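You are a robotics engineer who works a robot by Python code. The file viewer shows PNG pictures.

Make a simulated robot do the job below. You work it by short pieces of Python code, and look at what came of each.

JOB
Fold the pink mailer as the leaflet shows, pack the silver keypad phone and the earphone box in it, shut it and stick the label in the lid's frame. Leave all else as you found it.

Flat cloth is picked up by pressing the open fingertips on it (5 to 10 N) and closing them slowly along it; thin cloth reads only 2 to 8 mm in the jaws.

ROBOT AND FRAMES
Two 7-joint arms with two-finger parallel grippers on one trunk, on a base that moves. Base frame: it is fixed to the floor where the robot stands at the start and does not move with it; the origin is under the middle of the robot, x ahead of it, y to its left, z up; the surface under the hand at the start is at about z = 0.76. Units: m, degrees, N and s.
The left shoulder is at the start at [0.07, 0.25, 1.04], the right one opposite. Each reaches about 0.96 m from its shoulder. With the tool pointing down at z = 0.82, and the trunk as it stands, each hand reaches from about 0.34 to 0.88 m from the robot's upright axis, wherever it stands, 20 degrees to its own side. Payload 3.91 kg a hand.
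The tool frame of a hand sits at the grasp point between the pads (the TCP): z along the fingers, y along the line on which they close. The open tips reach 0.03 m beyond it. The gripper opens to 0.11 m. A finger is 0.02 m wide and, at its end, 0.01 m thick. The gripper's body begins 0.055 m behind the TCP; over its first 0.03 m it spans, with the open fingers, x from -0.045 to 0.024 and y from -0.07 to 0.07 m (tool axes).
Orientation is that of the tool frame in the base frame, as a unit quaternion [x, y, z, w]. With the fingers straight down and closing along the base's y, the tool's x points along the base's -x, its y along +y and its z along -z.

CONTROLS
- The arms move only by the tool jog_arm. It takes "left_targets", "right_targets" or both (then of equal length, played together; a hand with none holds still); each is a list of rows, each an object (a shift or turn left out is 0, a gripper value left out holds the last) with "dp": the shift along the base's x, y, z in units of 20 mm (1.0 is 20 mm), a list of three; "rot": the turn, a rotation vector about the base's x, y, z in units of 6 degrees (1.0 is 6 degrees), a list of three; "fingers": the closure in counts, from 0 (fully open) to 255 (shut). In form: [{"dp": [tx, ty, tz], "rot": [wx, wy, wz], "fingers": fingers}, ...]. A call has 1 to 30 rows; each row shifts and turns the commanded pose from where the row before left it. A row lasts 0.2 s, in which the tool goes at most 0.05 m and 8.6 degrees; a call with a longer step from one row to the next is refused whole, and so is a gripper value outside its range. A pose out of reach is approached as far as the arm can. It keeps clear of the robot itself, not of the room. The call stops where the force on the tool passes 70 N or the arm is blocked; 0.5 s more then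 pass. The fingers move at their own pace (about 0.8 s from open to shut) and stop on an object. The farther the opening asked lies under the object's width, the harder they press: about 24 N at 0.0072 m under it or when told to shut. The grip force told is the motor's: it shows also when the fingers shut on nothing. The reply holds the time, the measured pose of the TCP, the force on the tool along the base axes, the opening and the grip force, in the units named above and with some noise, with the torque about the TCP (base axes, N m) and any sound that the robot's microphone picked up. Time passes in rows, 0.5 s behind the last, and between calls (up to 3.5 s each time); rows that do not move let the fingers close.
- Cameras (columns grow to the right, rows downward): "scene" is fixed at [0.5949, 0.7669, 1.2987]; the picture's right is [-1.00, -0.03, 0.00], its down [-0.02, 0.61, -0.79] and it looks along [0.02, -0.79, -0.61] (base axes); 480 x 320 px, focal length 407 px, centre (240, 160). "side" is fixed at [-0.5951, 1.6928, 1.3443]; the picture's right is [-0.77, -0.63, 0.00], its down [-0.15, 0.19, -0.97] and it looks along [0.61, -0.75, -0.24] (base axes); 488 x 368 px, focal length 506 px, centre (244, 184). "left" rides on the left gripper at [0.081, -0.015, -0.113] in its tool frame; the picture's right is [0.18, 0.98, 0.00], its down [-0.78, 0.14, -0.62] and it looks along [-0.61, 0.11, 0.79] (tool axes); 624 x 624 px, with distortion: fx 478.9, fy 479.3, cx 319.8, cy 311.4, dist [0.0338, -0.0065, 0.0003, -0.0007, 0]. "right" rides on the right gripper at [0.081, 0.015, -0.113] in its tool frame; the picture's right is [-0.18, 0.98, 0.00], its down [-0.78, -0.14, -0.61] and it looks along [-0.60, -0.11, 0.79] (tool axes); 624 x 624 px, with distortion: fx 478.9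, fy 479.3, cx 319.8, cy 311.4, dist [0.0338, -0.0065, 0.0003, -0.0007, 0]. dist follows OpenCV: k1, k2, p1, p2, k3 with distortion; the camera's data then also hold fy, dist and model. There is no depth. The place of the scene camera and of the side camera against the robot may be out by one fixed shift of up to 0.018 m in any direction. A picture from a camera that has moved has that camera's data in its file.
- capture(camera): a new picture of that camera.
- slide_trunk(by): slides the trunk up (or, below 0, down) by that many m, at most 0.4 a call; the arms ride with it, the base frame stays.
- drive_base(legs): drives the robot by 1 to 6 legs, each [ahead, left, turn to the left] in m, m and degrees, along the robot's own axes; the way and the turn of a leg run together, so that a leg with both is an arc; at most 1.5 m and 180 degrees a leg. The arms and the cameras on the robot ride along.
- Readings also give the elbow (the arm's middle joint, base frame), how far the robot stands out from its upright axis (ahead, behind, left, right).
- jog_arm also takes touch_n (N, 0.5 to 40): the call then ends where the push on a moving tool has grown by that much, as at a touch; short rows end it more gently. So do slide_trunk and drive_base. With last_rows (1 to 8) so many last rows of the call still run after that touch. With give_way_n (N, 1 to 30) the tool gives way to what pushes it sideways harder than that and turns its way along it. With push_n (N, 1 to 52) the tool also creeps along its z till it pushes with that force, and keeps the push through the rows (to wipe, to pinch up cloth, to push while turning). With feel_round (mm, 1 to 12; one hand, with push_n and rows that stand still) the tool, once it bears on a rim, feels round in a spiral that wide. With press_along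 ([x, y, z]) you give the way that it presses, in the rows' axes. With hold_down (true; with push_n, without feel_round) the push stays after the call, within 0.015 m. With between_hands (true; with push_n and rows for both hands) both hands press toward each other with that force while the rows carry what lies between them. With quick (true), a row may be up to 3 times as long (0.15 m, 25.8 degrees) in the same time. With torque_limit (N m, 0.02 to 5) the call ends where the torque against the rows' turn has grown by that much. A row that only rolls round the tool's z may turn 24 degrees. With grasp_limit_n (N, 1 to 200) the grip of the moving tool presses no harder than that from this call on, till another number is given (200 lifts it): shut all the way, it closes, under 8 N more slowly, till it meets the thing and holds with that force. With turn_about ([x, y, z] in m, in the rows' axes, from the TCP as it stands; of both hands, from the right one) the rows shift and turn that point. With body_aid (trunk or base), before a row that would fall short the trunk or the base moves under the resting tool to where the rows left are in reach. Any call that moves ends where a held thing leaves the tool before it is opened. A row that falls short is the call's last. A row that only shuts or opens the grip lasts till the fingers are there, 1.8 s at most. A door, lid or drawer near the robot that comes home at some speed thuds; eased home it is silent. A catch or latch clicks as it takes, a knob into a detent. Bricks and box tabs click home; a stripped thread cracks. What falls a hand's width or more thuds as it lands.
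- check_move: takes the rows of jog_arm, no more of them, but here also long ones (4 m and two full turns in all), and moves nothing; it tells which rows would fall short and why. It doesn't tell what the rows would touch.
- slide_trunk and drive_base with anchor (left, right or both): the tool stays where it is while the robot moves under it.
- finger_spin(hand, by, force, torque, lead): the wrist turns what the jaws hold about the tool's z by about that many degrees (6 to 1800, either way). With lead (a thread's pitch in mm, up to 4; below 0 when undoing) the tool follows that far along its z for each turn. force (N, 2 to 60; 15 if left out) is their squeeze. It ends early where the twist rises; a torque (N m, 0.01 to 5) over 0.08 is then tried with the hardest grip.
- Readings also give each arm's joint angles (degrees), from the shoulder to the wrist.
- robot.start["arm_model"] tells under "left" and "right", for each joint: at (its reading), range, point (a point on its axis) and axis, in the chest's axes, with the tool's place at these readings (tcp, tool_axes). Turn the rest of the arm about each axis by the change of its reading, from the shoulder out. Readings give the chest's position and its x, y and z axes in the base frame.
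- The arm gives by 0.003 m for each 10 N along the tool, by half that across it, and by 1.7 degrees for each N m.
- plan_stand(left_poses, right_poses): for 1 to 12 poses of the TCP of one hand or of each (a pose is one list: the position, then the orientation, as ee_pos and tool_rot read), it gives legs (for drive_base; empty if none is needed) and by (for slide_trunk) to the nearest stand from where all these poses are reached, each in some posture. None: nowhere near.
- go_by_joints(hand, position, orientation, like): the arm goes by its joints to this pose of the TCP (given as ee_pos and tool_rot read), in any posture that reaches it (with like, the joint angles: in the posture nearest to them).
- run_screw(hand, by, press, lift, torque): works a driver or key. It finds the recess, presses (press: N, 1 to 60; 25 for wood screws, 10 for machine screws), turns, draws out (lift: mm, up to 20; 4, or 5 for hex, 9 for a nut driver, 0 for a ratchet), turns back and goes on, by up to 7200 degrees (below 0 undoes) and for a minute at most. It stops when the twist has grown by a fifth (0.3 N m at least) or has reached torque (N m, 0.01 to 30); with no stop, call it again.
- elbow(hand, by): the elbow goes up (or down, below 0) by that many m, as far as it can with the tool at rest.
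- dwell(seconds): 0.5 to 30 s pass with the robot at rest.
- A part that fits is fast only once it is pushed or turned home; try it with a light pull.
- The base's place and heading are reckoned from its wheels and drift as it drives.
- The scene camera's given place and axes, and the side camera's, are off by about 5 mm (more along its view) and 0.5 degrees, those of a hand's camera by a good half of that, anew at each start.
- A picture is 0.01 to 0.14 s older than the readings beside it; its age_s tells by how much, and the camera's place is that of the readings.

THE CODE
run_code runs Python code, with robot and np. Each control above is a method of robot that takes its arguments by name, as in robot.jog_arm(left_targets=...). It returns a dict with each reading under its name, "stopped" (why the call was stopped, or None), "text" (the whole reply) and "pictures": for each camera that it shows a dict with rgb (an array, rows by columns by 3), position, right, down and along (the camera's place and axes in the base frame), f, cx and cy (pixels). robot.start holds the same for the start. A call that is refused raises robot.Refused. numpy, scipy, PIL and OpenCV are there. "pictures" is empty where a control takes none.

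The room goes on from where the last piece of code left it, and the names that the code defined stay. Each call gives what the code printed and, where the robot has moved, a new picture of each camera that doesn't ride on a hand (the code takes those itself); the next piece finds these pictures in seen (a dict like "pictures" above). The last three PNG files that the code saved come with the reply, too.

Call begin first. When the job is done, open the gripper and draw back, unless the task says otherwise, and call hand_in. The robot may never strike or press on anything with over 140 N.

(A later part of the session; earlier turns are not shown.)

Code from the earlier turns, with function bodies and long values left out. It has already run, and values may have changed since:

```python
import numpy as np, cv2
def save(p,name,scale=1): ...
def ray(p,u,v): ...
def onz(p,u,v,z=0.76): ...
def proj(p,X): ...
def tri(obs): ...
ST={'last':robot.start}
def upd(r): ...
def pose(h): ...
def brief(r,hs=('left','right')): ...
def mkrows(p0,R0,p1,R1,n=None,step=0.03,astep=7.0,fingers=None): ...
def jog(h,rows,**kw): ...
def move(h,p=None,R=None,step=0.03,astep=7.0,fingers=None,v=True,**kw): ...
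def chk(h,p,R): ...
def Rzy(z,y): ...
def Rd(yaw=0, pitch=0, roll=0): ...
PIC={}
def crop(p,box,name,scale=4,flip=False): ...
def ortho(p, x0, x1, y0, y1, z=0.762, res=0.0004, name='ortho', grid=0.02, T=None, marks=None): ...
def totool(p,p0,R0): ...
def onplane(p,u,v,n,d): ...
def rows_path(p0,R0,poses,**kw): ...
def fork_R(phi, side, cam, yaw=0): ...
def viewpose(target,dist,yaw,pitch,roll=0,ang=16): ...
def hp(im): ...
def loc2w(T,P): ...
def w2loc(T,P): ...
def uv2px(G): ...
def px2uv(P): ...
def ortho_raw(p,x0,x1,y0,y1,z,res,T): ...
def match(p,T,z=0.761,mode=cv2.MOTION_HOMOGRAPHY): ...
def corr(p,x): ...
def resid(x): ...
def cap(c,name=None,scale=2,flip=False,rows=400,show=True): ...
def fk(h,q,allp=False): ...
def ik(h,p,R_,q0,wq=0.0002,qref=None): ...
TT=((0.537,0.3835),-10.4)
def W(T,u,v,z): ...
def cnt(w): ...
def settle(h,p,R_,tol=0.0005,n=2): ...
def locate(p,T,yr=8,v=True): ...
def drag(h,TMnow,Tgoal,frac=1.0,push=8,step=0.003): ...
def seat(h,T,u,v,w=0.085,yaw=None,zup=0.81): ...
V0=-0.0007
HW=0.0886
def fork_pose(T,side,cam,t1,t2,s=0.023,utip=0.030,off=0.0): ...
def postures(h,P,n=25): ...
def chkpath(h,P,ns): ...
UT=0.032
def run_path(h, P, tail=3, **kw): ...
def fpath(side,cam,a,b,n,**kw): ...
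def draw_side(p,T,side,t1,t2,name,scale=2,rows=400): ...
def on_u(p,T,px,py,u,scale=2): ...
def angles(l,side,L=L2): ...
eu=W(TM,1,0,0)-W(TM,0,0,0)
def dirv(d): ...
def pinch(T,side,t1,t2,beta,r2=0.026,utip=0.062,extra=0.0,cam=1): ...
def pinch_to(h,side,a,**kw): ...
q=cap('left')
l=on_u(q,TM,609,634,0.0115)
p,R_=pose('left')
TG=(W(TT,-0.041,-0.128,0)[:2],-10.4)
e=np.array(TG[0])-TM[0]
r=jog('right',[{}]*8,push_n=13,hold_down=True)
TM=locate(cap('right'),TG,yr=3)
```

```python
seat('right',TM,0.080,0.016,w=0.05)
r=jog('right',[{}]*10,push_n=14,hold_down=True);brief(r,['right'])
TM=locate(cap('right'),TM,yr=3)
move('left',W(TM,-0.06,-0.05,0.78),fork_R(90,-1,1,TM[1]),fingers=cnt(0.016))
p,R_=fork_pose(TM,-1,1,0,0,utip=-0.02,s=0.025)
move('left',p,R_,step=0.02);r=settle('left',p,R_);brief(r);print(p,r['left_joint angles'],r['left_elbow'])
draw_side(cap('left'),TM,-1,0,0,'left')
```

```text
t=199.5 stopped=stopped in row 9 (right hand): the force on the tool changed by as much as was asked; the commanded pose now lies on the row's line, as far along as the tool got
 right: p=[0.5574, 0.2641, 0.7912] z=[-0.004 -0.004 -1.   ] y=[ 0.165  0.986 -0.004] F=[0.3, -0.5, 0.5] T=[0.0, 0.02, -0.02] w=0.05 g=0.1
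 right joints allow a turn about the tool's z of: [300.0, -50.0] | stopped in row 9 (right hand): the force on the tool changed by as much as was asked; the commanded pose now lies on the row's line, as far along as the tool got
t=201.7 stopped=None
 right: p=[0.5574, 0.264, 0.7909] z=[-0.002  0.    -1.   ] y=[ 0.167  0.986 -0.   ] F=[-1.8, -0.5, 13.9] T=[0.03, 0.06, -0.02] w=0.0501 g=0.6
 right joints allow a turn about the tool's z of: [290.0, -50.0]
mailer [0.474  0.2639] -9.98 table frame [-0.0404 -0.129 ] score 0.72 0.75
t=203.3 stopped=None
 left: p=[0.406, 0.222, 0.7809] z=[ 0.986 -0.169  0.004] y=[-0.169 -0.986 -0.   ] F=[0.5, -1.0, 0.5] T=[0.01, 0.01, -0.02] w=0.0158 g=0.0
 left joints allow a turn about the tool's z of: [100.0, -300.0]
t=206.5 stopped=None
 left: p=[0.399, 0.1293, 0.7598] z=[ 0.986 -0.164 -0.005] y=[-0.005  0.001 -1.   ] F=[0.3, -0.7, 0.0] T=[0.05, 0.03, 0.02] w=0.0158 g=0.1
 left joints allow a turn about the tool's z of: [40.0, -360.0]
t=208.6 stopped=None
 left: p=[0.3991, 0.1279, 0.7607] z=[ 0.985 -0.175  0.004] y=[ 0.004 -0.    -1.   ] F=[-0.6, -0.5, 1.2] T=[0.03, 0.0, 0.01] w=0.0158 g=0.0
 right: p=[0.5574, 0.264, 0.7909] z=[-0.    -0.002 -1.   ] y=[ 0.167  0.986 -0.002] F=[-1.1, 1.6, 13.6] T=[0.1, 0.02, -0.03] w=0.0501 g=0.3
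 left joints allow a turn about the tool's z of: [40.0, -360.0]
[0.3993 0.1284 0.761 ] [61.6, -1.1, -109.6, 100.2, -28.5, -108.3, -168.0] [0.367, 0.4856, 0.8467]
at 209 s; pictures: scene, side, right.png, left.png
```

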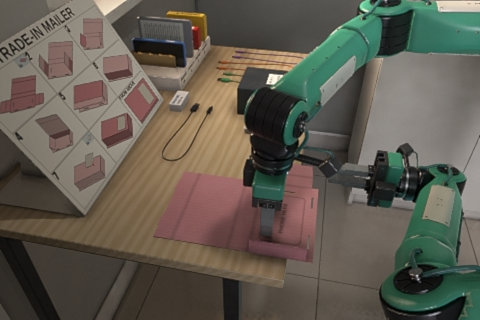

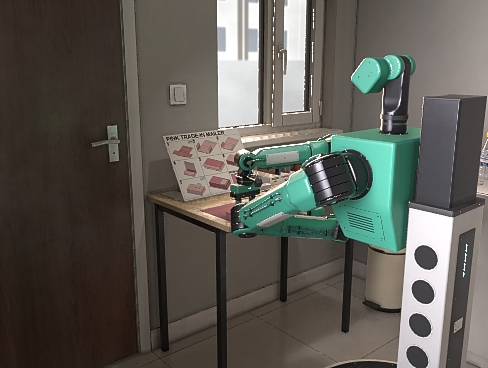

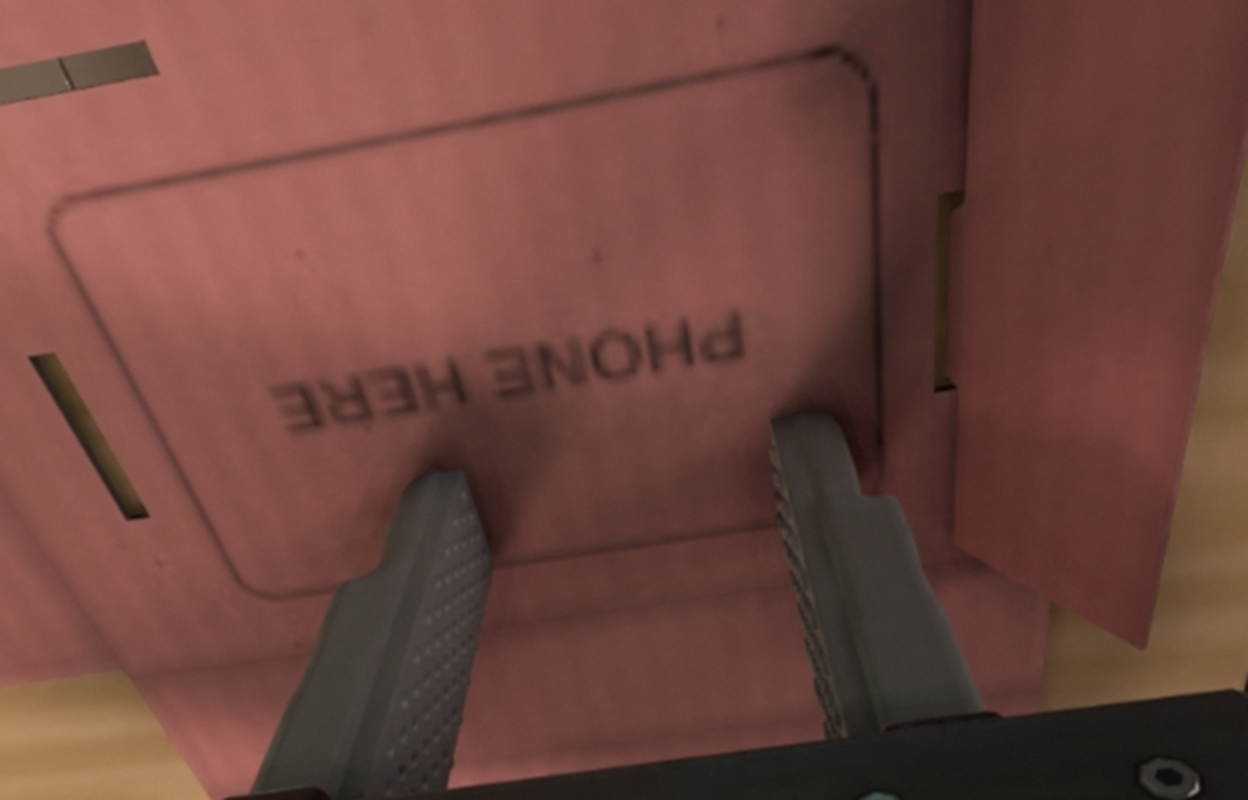

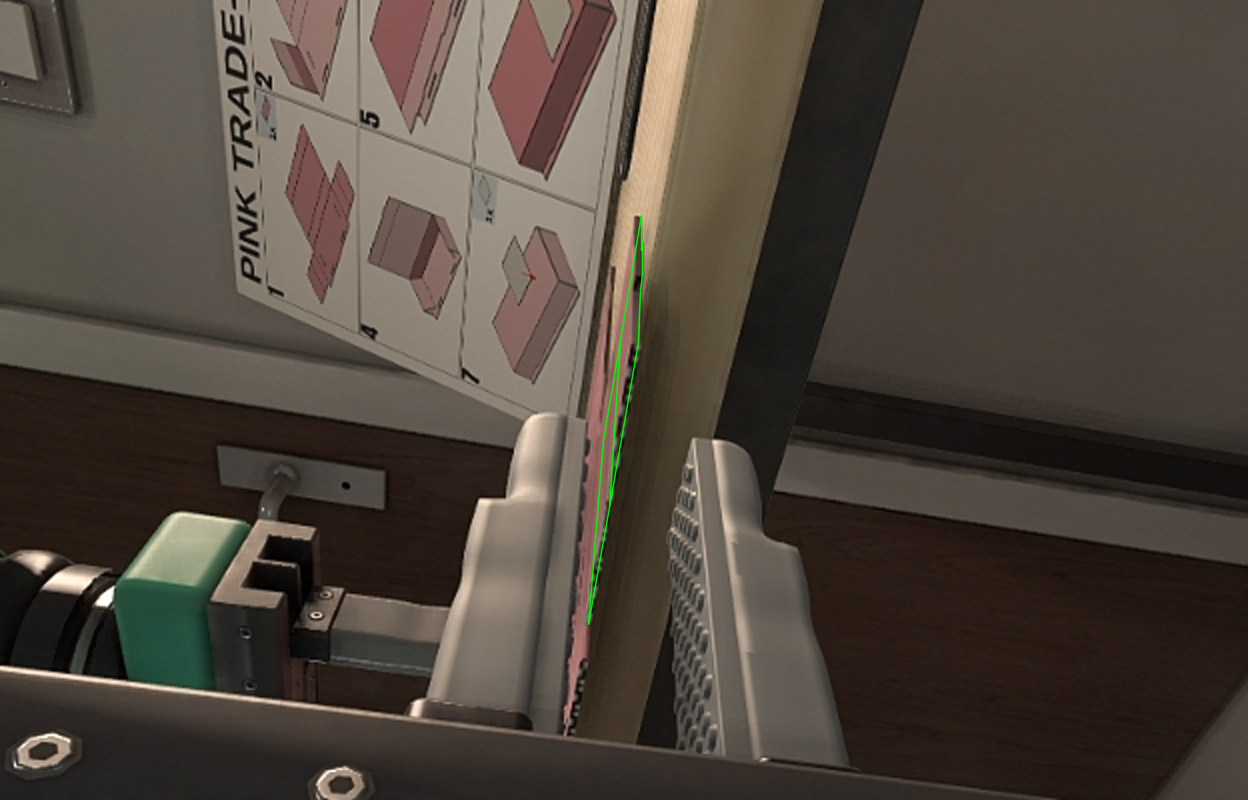

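```python
CMD={}
def sync(h):
    upd(robot.jog_arm(**{h+'_targets':[{},{}]}));CMD[h]=pose(h)
def go(h,P,n=None,step=0.02,astep=6,fingers=None,tail=2,v=True,**kw):
    if isinstance(P,tuple): P=[P]
    P=[(np.array(p),CMD[h][1] if R_ is None else R_) for p,R_ in P]
    rows=rows_path(*CMD[h],P,n=n,step=step,astep=astep,fingers=fingers)+[{}]*tail
    r=jog(h,rows,**kw)
    if r['stopped'] or 'short' in r['text']: CMD[h]=pose(h)
    else: CMD[h]=P[-1]
    if v or r['stopped'] or 'heard' in r['text'] or 'short' in r['text']:
        brief(r,[h]);print('  off by',np.round((pose(h)[0]-P[-1][0])*1000,1),np.round((pose(h)[1]*P[-1][1].inv()).as_rotvec(degrees=True),1),'meanF',r.get(h+'_mean force'))
    return r
def grip(h,w,n=3,**kw):
    r=jog(h,[{'fingers':cnt(w)}]+[{}]*n,**kw);brief(r,[h]);return r
sync('left');SS=0.025
go('left',fork_pose(TM,-1,1,0,0,utip=UT,s=SS),step=0.005,touch_n=4)
grip('left',0.004)
go('left',fpath(-1,1,(0,0),(60,0),18,s=SS)[1:],n=1)
cap('left','a')
go('left',fpath(-1,1,(60,0),(102,0),13,s=SS)[1:],n=1)
go('left',fpath(-1,1,(102,0),(88,35),10,s=SS)[1:],n=1)
draw_side(cap('left'),TM,-1,88,35,'left')
```

```text
t=212.1 stopped=None
 left: p=[0.4515, 0.1206, 0.7623] z=[ 0.984 -0.177 -0.006] y=[-0.006  0.001 -1.   ] F=[0.2, 0.2, 0.0] T=[0.03, -0.02, 0.01] w=0.0158 g=0.2
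 left joints allow a turn about the tool's z of: [50.0, -310.0]
  off by [0.9 1.2 1.3] [ 0.   0.3 -0.2] meanF [0.17, -0.13, -0.1]
t=213.3 stopped=None
 left: p=[0.4514, 0.1192, 0.7608] z=[ 0.984 -0.176 -0.007] y=[-0.007 -0.    -1.   ] F=[-0.6, 0.4, 0.2] T=[-0.04, 0.02, -0.01] w=0.0036 g=0.1
 left joints allow a turn about the tool's z of: [50.0, -310.0]
t=217.4 stopped=None
 left: p=[0.456, 0.1472, 0.8106] z=[ 0.984 -0.181 -0.006] y=[-0.16  -0.853 -0.498] F=[-0.6, -0.6, -0.6] T=[-0.02, 0.02, 0.0] w=0.0038 g=0.0
 left joints allow a turn about the tool's z of: [110.0, -230.0]
  off by [ 0.5 -0.3  0.1] [-0.1  0.4 -0.4] meanF [0.14, -0.8, -0.97]
t=220.5 stopped=None
 left: p=[0.4643, 0.1862, 0.8164] z=[ 0.983 -0.184  0.001] y=[-0.18  -0.961  0.209] F=[0.0, -1.0, 0.6] T=[0.0, 0.0, 0.0] w=0.0038 g=0.1
 left joints allow a turn about the tool's z of: [160.0, -210.0]
  off by [ 1.8 -1.1 -0.5] [-0.1 -0.  -0.6] meanF [0.13, -0.53, 0.53]
t=223.0 stopped=None
 left: p=[0.4634, 0.1877, 0.8134] z=[ 0.984 -0.178  0.004] y=[-0.152 -0.827  0.542] F=[-0.5, 1.0, 1.0] T=[0.02, -0.1, 0.03] w=0.0048 g=2.7
 left joints allow a turn about the tool's z of: [180.0, -190.0]
  off by [ 0.8 -0.2 -0.6] [ 0.1 -0.3 -0.3] meanF [-1.56, 0.78, 1.27]
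at 223 s; pictures: scene, side, a.png, left.png
```

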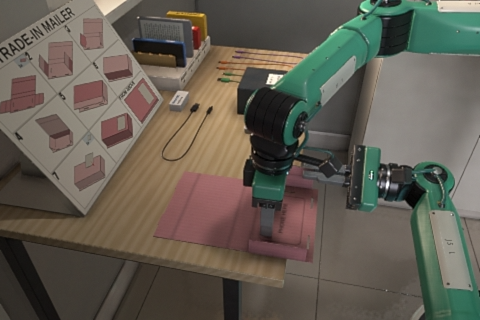

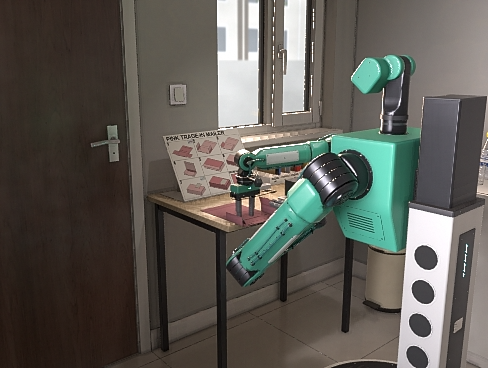

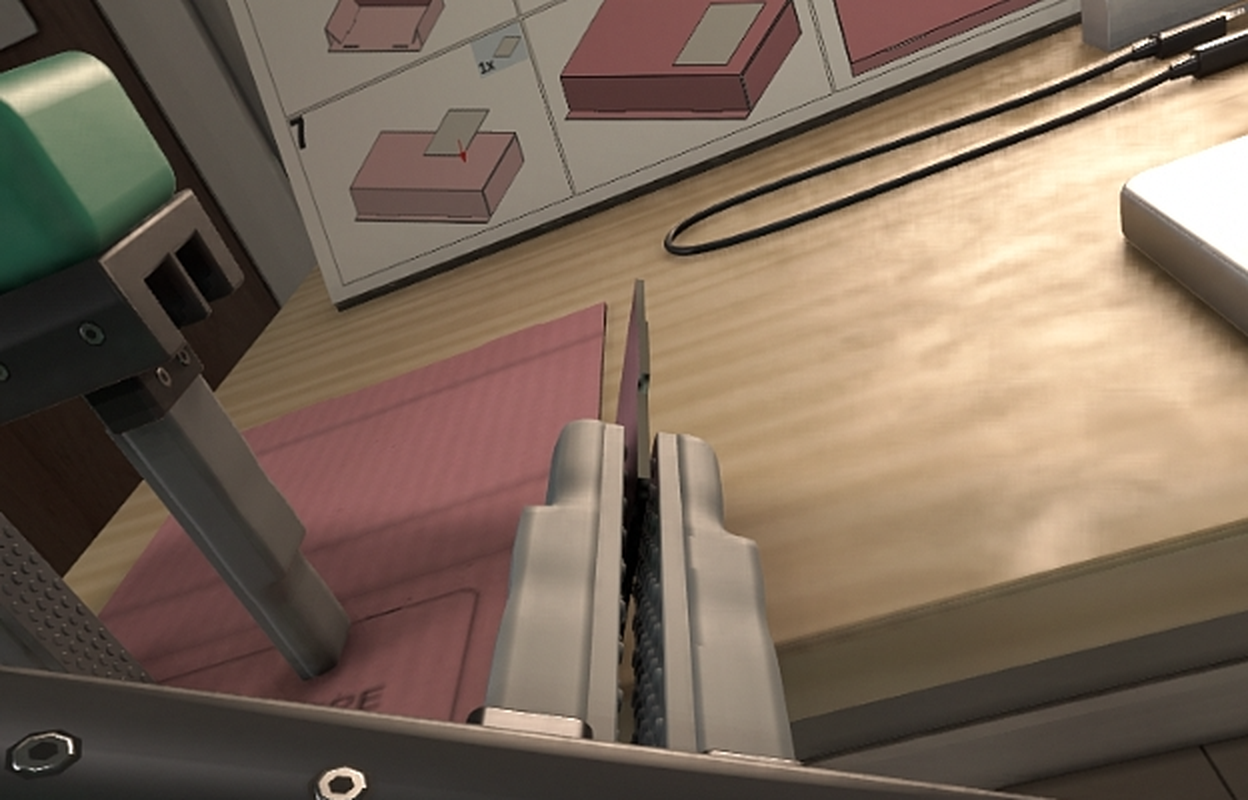

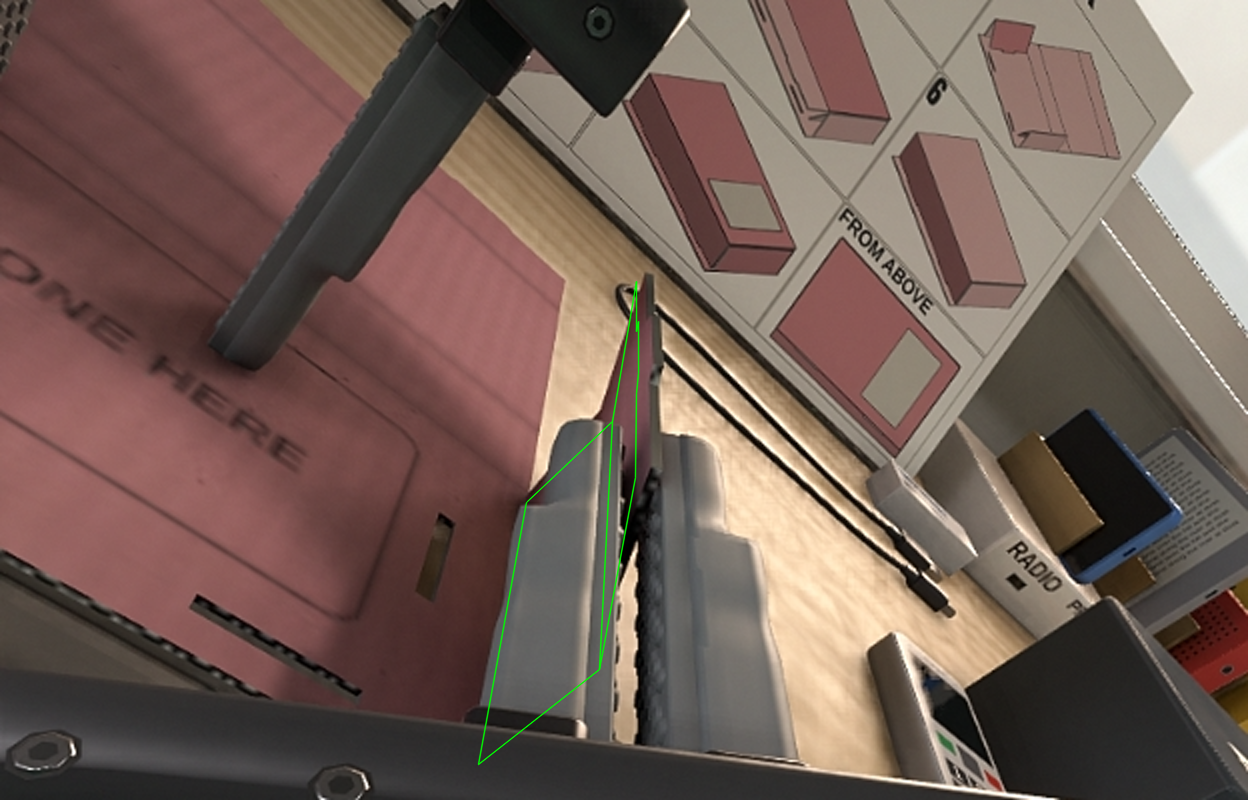

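```python
r=jog('left',[{'fingers':255},{},{},{}],grasp_limit_n=6);brief(r,['left']);print(r['left_elbow'])
SS=0.024
go('left',fpath(-1,1,(89.5,33.5),(88,65),12,s=SS)[1:],n=1,tail=4)
go('left',fpath(-1,1,(88,65),(85,95),12,s=SS)[1:],n=1,tail=4)
draw_side(cap('left'),TM,-1,85,95,'left')
TM2=locate(cap('right'),TM,yr=3);print(ST['last']['left_elbow'])
```

```text
t=224.3 stopped=None
 left: p=[0.4627, 0.187, 0.8129] z=[ 0.984 -0.177  0.004] y=[-0.15  -0.826  0.543] F=[-1.6, 0.5, 1.5] T=[0.06, -0.04, 0.1] w=0.0015 g=7.7
 left joints allow a turn about the tool's z of: [180.0, -190.0]
[0.2904, 0.5846, 0.7379]
t=227.6 stopped=None
 left: p=[0.4649, 0.1952, 0.8029] z=[ 0.985 -0.173  0.007] y=[-0.085 -0.448  0.89 ] F=[-0.1, -0.4, 0.1] T=[0.04, 0.07, -0.01] w=0.0015 g=7.2
 left joints allow a turn about the tool's z of: [210.0, -170.0]
  off by [ 0.9 -0.4 -1.1] [ 0.1 -0.4  0. ] meanF [-0.47, 0.7, -0.03]
t=230.9 stopped=None
 left: p=[0.4636, 0.1967, 0.7924] z=[ 0.985 -0.17   0.003] y=[-0.003  0.005  1.   ] F=[1.2, 0.4, 0.2] T=[0.02, 0.04, 0.02] w=0.0015 g=7.2
 left joints allow a turn about the tool's z of: [230.0, -160.0]
  off by [-0.5  0.2 -0.6] [-0.3 -0.1  0.2] meanF [0.92, 0.06, 1.05]
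mailer [0.475 0.264] -9.75 table frame [-0.0394 -0.1287] score 0.64 0.68
[0.2256, 0.5825, 0.6915]
at 231 s; pictures: scene, side, left.png, right.png
```

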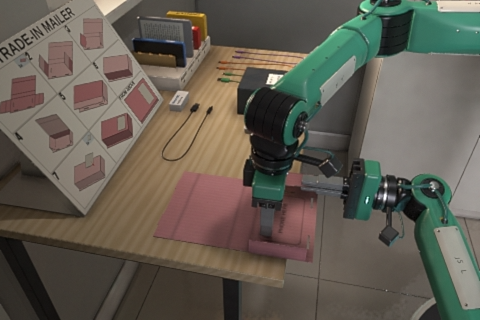

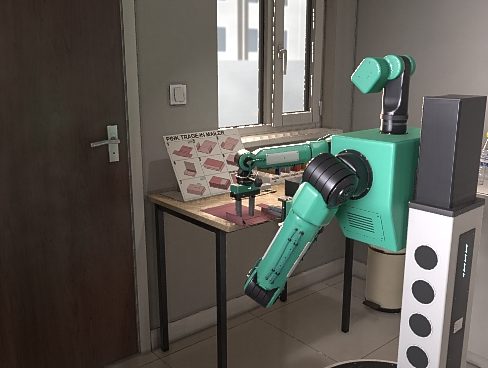

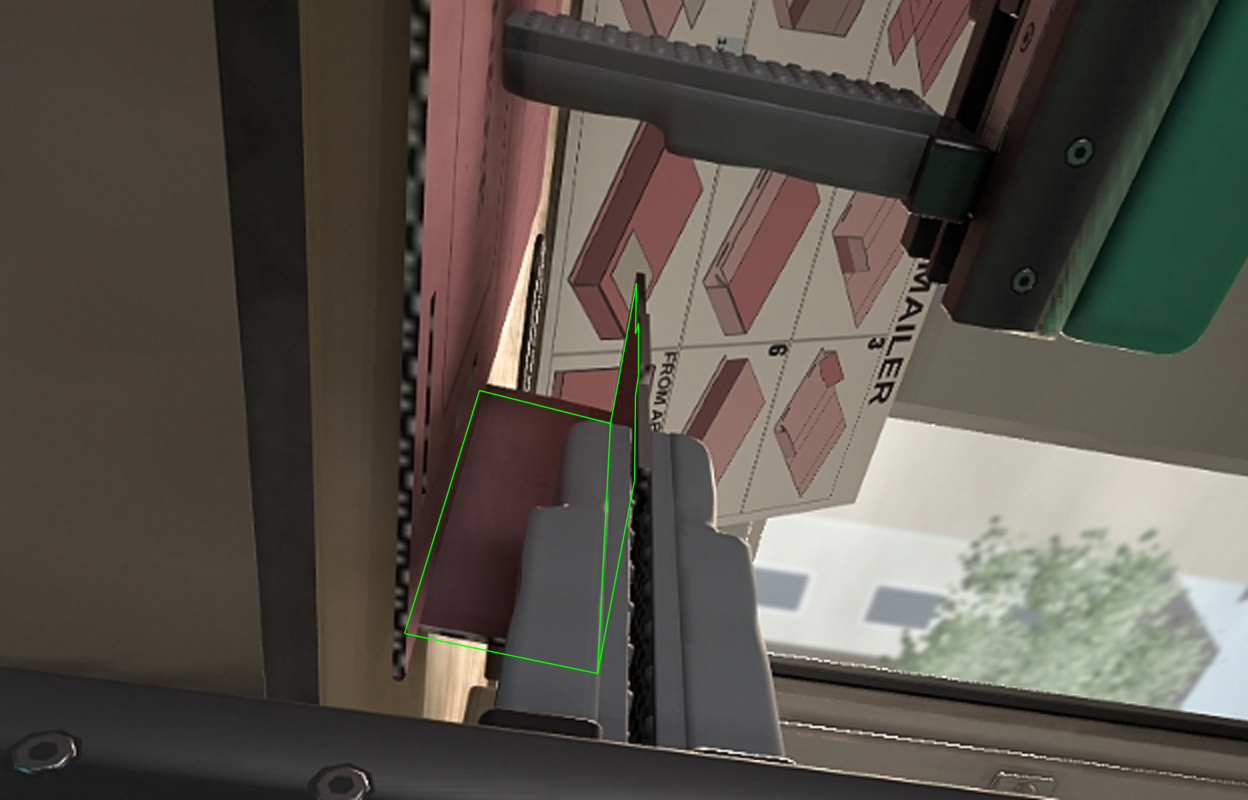

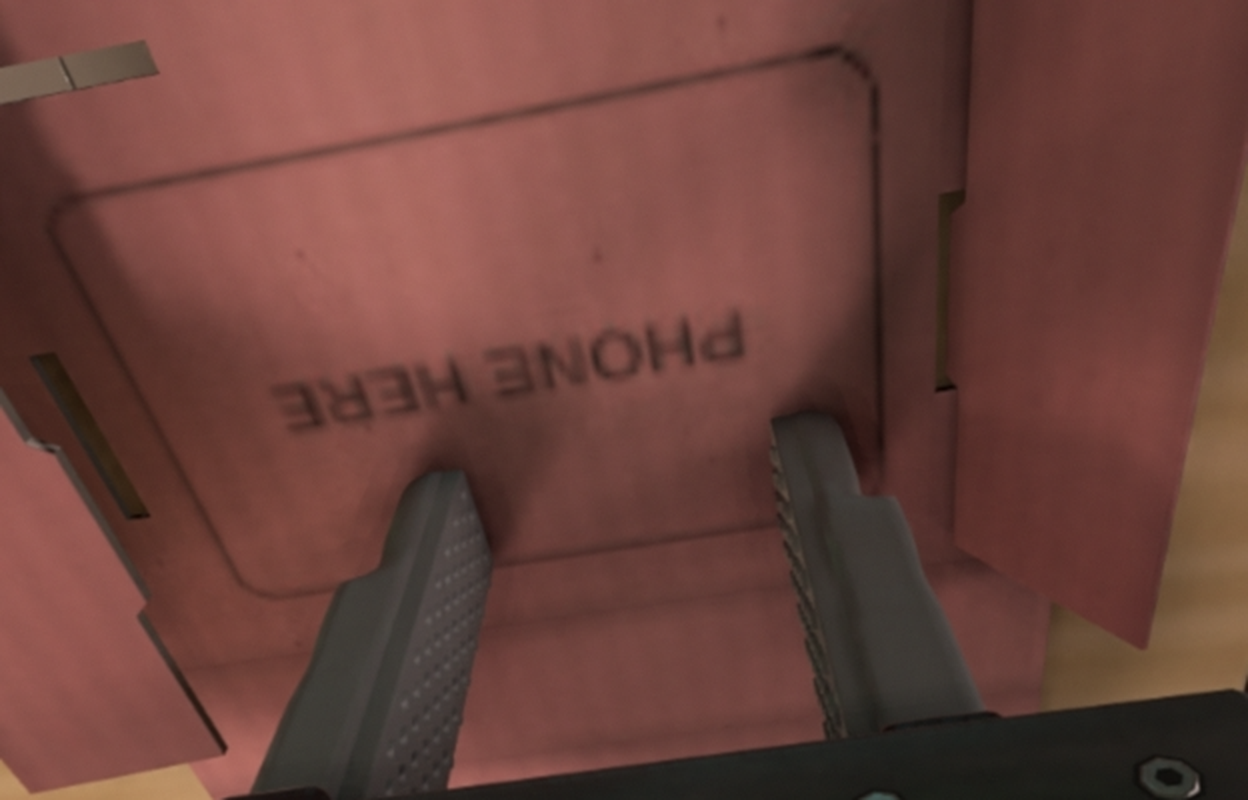

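```python
SS=0.0225
go('left',fpath(-1,1,(87.7,92.3),(81,126),16,s=SS)[1:],n=1,tail=4)
cap('left','a')
r=jog('left',[{'fingers':cnt(0.006)},{},{}],grasp_limit_n=200);brief(r,['left'])
eu=W(TM,1,0,0)-W(TM,0,0,0);ev=W(TM,0,1,0)-W(TM,0,0,0)
go('left',(CMD['left'][0]-eu*0.05,None),step=0.004)
go('left',(W(TM,-0.06,-0.09,0.79),fork_R(130,-1,1,TM[1])),v=False)
go('left',(W(TM,-0.06,-0.09,0.79),fork_R(55,-1,1,TM[1])),fingers=cnt(0.06),tail=4)
cap('left');TM2=locate(cap('right'),TM,yr=3)
```

```text
t=235.0 stopped=None
 left: p=[0.4637, 0.1904, 0.7826] z=[ 0.985 -0.17   0.005] y=[0.072 0.444 0.893] F=[1.5, 0.7, 0.2] T=[0.04, -0.04, -0.04] w=0.0015 g=7.3
 left joints allow a turn about the tool's z of: [260.0, -140.0]
  off by [ 0.6 -0.   0.1] [ 0.2 -0.3  0.2] meanF [1.86, 0.2, 0.26]
t=236.8 stopped=None
 left: p=[0.4625, 0.1911, 0.7826] z=[ 0.985 -0.173  0.007] y=[0.073 0.45  0.89 ] F=[0.3, 0.8, 1.6] T=[0.02, -0.01, -0.02] w=0.0056 g=0.0
 left joints allow a turn about the tool's z of: [260.0, -140.0]
t=240.1 stopped=None
 left: p=[0.4126, 0.2007, 0.7819] z=[ 0.985 -0.173  0.007] y=[0.073 0.45  0.89 ] F=[-0.2, 0.1, -0.4] T=[-0.01, -0.01, 0.03] w=0.0057 g=0.1
 left joints allow a turn about the tool's z of: [230.0, -180.0]
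  off by [-1.2  1.6 -0.6] [-0.2 -0.4  0. ] meanF [-0.58, 0.25, -0.22]
t=246.8 stopped=None
 left: p=[0.3997, 0.185, 0.7889] z=[ 0.983 -0.183  0.002] y=[-0.15  -0.808 -0.57 ] F=[0.3, -0.1, -0.2] T=[0.0, -0.01, -0.03] w=0.0606 g=0.1
 left joints allow a turn about the tool's z of: [70.0, -310.0]
  off by [ 0.4 -0.7 -1.1] [-0.3 -0.  -0.6] meanF [-0.01, 0.06, -0.02]
mailer [0.4751 0.2642] -9.91 table frame [-0.0393 -0.1285] score 0.71 0.74
at 247 s; pictures: scene, side, a.png, left.png, right.png
```

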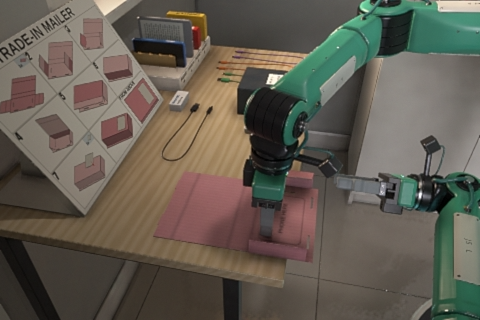

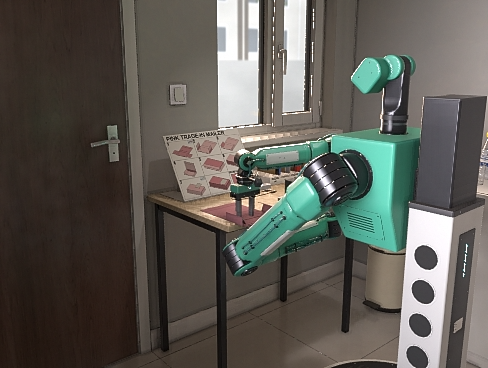

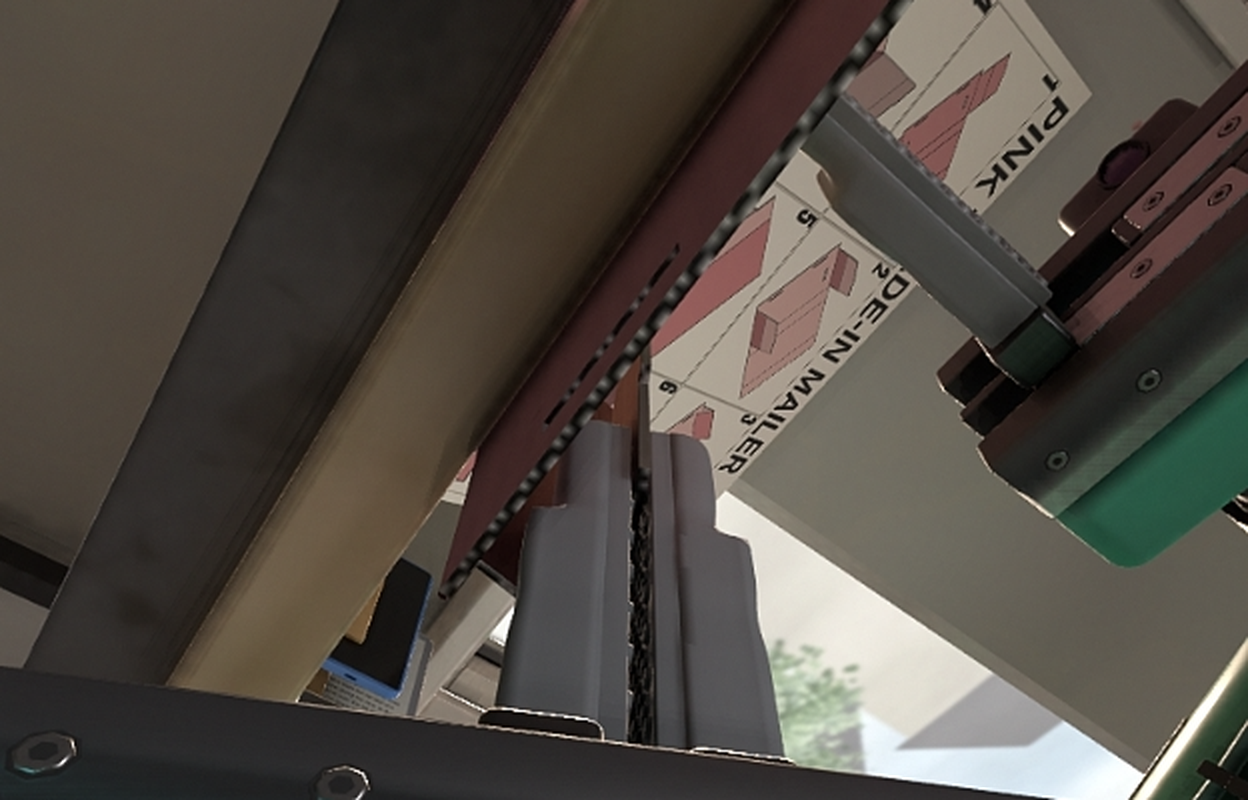

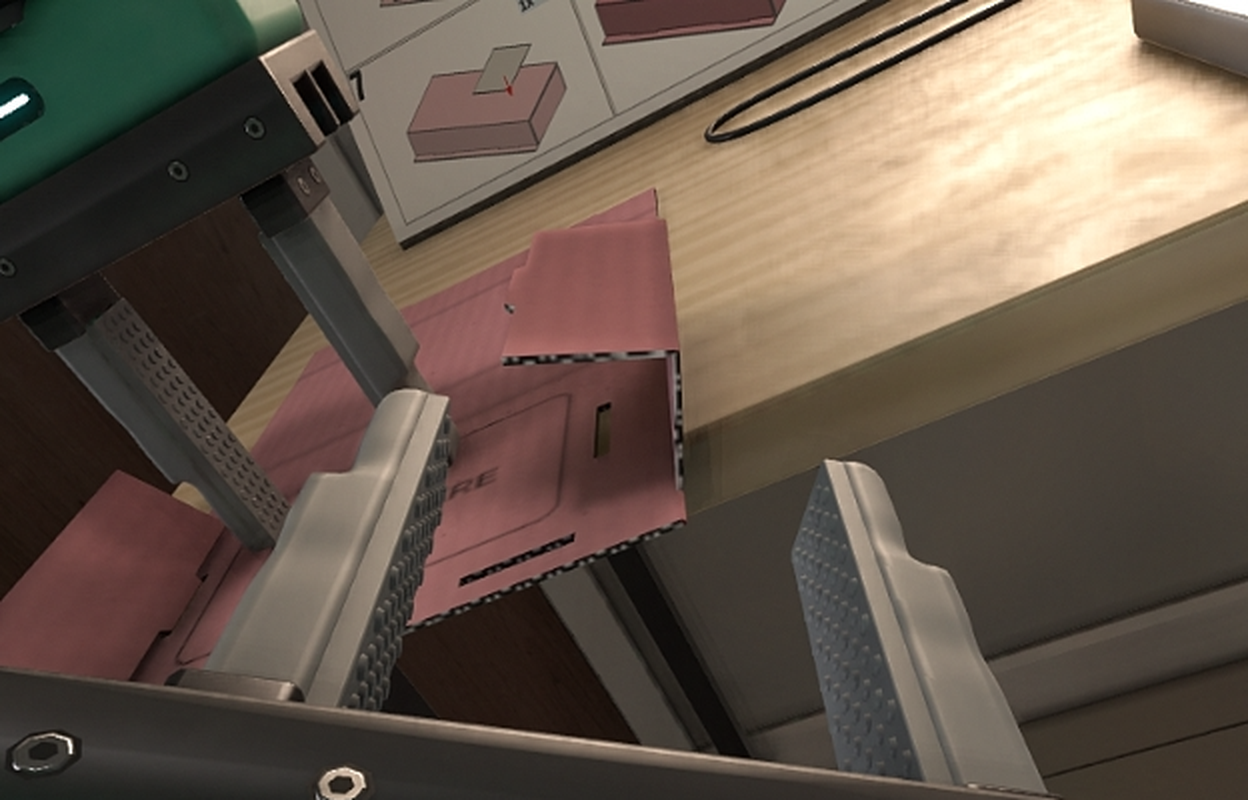

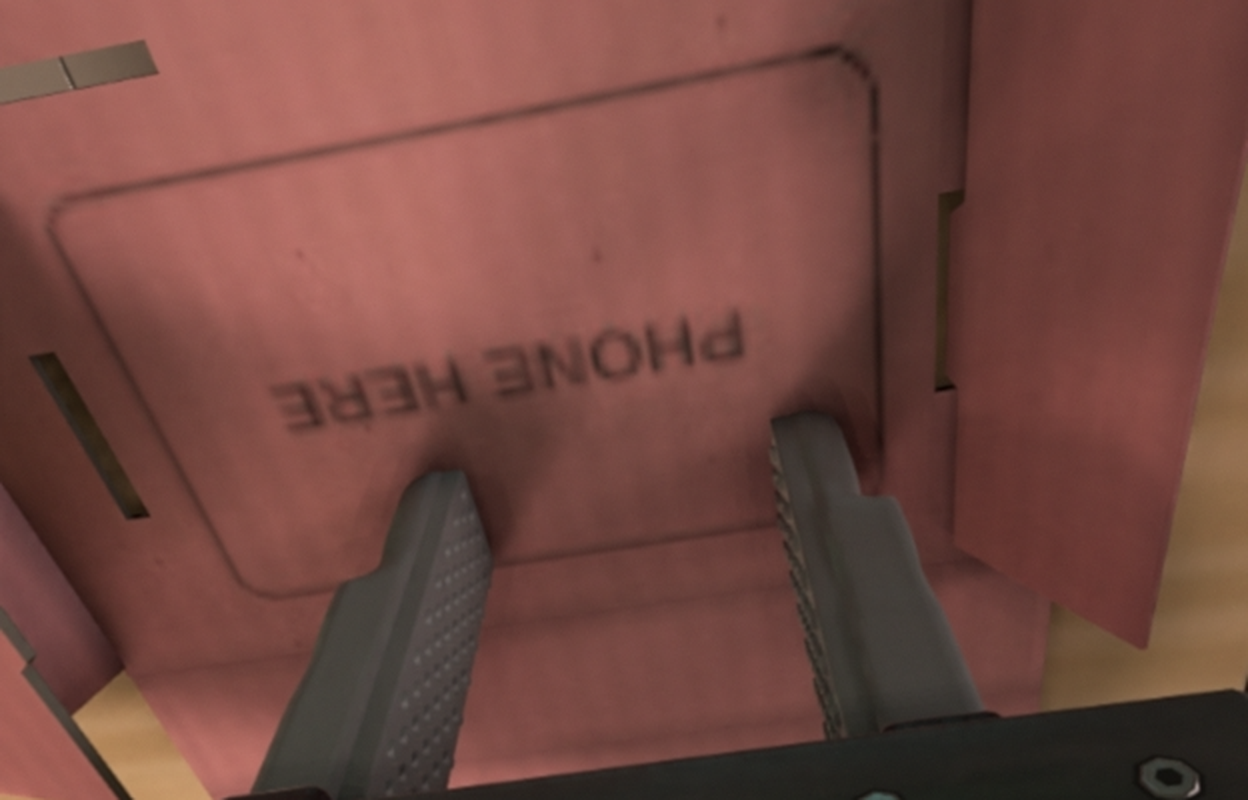

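```python
q=PIC['left']
for uv,u in(((679,489),0.0115),((674,355),0.0115),((503,361),0.0147),((686,522),0.0)):
    l=on_u(q,TM,*uv,u);print(l,angles(l,-1),np.degrees(np.arctan2(l[2],-(l[1]-V0)-HW)))
t10,t20=angles(on_u(q,TM,503,361,0.0147),-1)
p,R_,w,r1,low=pinch(TM,-1,t10,t20,t10-40,0.022,utip=-0.01,extra=0.010);print(w,r1,low)
go('left',(p,R_),fingers=cnt(w),step=0.01)
p,R_,w,r1,low=pinch(TM,-1,t10,t20,t10-40,0.022,extra=0.010)
go('left',(p,R_),step=0.005,touch_n=4)
def pinch_go(h,side,a,**kw):
    p,R_,w,r1,low=pinch(TM,side,*a,**kw);print('want w',round(w,4),'r1',round(r1,4))
    return go(h,(p,R_),n=3,fingers=cnt(w),tail=4)
for a in[(78,96,42,0.022),(86,114,56,0.022)]: pinch_go('left',-1,a,extra=0.001)
draw_side(cap('left'),TM,-1,86,114,'left')
```

```text
[ 0.0115 -0.0885  0.0023] [-72.1 180. ] 107.92282707760187
[ 0.0115 -0.0997  0.0309] [  5.4 122.4] 71.47269548463936
[ 0.0147 -0.0669  0.043 ] [70.8 88. ] 117.48897469489447
[ 0.     -0.089   0.0006] [-64.5 180. ] 115.48285211296465
0.03970934493617017 0.017529497227803423 0.002971506646121987
t=248.3 stopped=None
 left: p=[0.4173, 0.1777, 0.7926] z=[ 0.984 -0.18  -0.009] y=[-0.099 -0.5   -0.86 ] F=[-0.6, -0.1, 0.3] T=[0.01, -0.01, 0.0] w=0.0393 g=0.1
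 left joints allow a turn about the tool's z of: [80.0, -300.0]
  off by [-0.7  1.2 -0.3] [ 0.2  0.5 -0.4] meanF [0.24, 0.09, -0.33]
t=252.0 stopped=None
 left: p=[0.4886, 0.1658, 0.7917] z=[ 0.984 -0.177 -0.008] y=[-0.098 -0.505 -0.857] F=[1.0, -0.4, -0.1] T=[0.01, -0.01, -0.02] w=0.0393 g=0.2
 left joints allow a turn about the tool's z of: [80.0, -240.0]
  off by [-0.3  1.8 -1.2] [-0.1  0.5 -0.2] meanF [-0.08, -0.35, 0.24]
want w 0.0291 r1 0.018
t=253.5 stopped=None
 left: p=[0.4885, 0.1695, 0.7918] z=[ 0.984 -0.18  -0.003] y=[-0.123 -0.657 -0.744] F=[-0.1, -0.1, 0.9] T=[0.0, 0.0, 0.0] w=0.0292 g=0.0
 left joints allow a turn about the tool's z of: [90.0, -240.0]
  off by [-1.2  0.8 -0.4] [ 0.1  0.2 -0.4] meanF [0.47, -0.13, 0.39]
want w 0.0255 r1 0.0205
t=255.0 stopped=None
 left: p=[0.4912, 0.175, 0.7875] z=[ 0.983 -0.183 -0.007] y=[-0.156 -0.814 -0.559] F=[1.5, -0.6, 0.7] T=[-0.01, -0.05, 0.0] w=0.0255 g=0.6
 left joints allow a turn about the tool's z of: [110.0, -230.0]
  off by [ 0.7  1.7 -0.7] [ 0.1  0.4 -0.6] meanF [0.68, -0.49, 0.59]
at 255 s; pictures: scene, side, left.png
```

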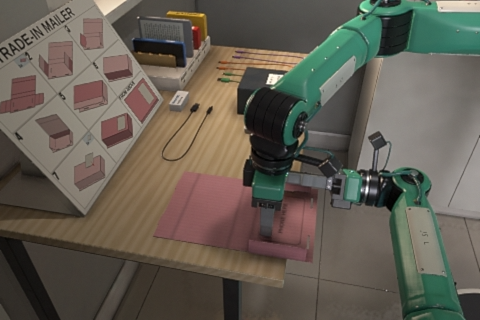

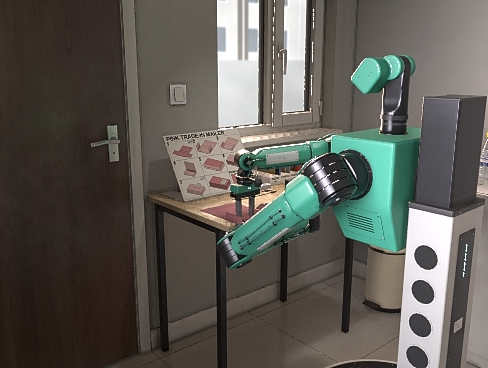

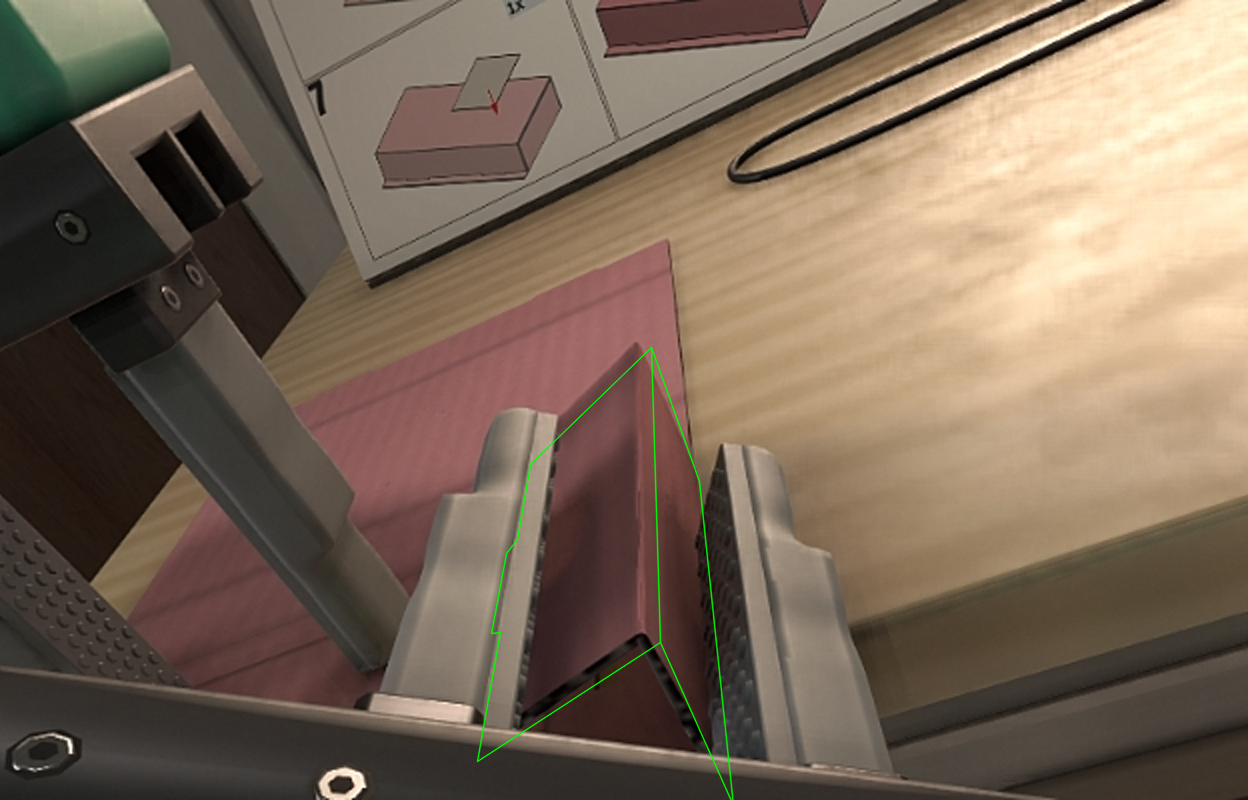

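```python
CMD['left']=(CMD['left'][0]+np.array([0,0.0008,0]),CMD['left'][1])
for a in[(88,130,63,0.021),(89,142,70,0.0205)]: pinch_go('left',-1,a,extra=0.0005)
draw_side(cap('left'),TM,-1,89,142,'a')
cap('right','b')
r=pinch_go('left',-1,(90,152,75,0.020))
draw_side(cap('left'),TM,-1,90,150,'left')
cap('right');
```

```text
want w 0.0197 r1 0.021
t=256.5 stopped=None
 left: p=[0.491, 0.1737, 0.7856] z=[ 0.984 -0.177 -0.001] y=[-0.158 -0.876 -0.456] F=[0.7, -0.1, 1.6] T=[0.03, -0.02, -0.02] w=0.0201 g=1.1
 left joints allow a turn about the tool's z of: [110.0, -230.0]
  off by [ 0.5  0.5 -0.2] [ 0.1  0.  -0.2] meanF [0.77, 0.27, 1.08]
want w 0.0154 r1 0.0205
t=258.0 stopped=None
 left: p=[0.4891, 0.1727, 0.7854] z=[ 0.984 -0.179 -0.   ] y=[-0.168 -0.923 -0.345] F=[0.1, 0.2, 1.8] T=[0.03, -0.03, 0.05] w=0.0154 g=0.7
 left joints allow a turn about the tool's z of: [120.0, -220.0]
  off by [-1.3 -0.2  0.4] [ 0.2 -0.  -0.3] meanF [1.12, -0.13, 1.3]
want w 0.0113 r1 0.0202
t=259.5 stopped=None
 left: p=[0.4895, 0.1727, 0.7854] z=[ 0.984 -0.18  -0.001] y=[-0.174 -0.95  -0.26 ] F=[-2.7, 2.1, 3.9] T=[0.03, -0.07, 0.11] w=0.0117 g=2.8
 left joints allow a turn about the tool's z of: [130.0, -210.0] | heard: click
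  off by [-0.9  0.2  0.9] [ 0.1  0.  -0.4] meanF [-2.3, 1.83, 3.61]
at 260 s; pictures: scene, side, b.png, left.png, right.png
```

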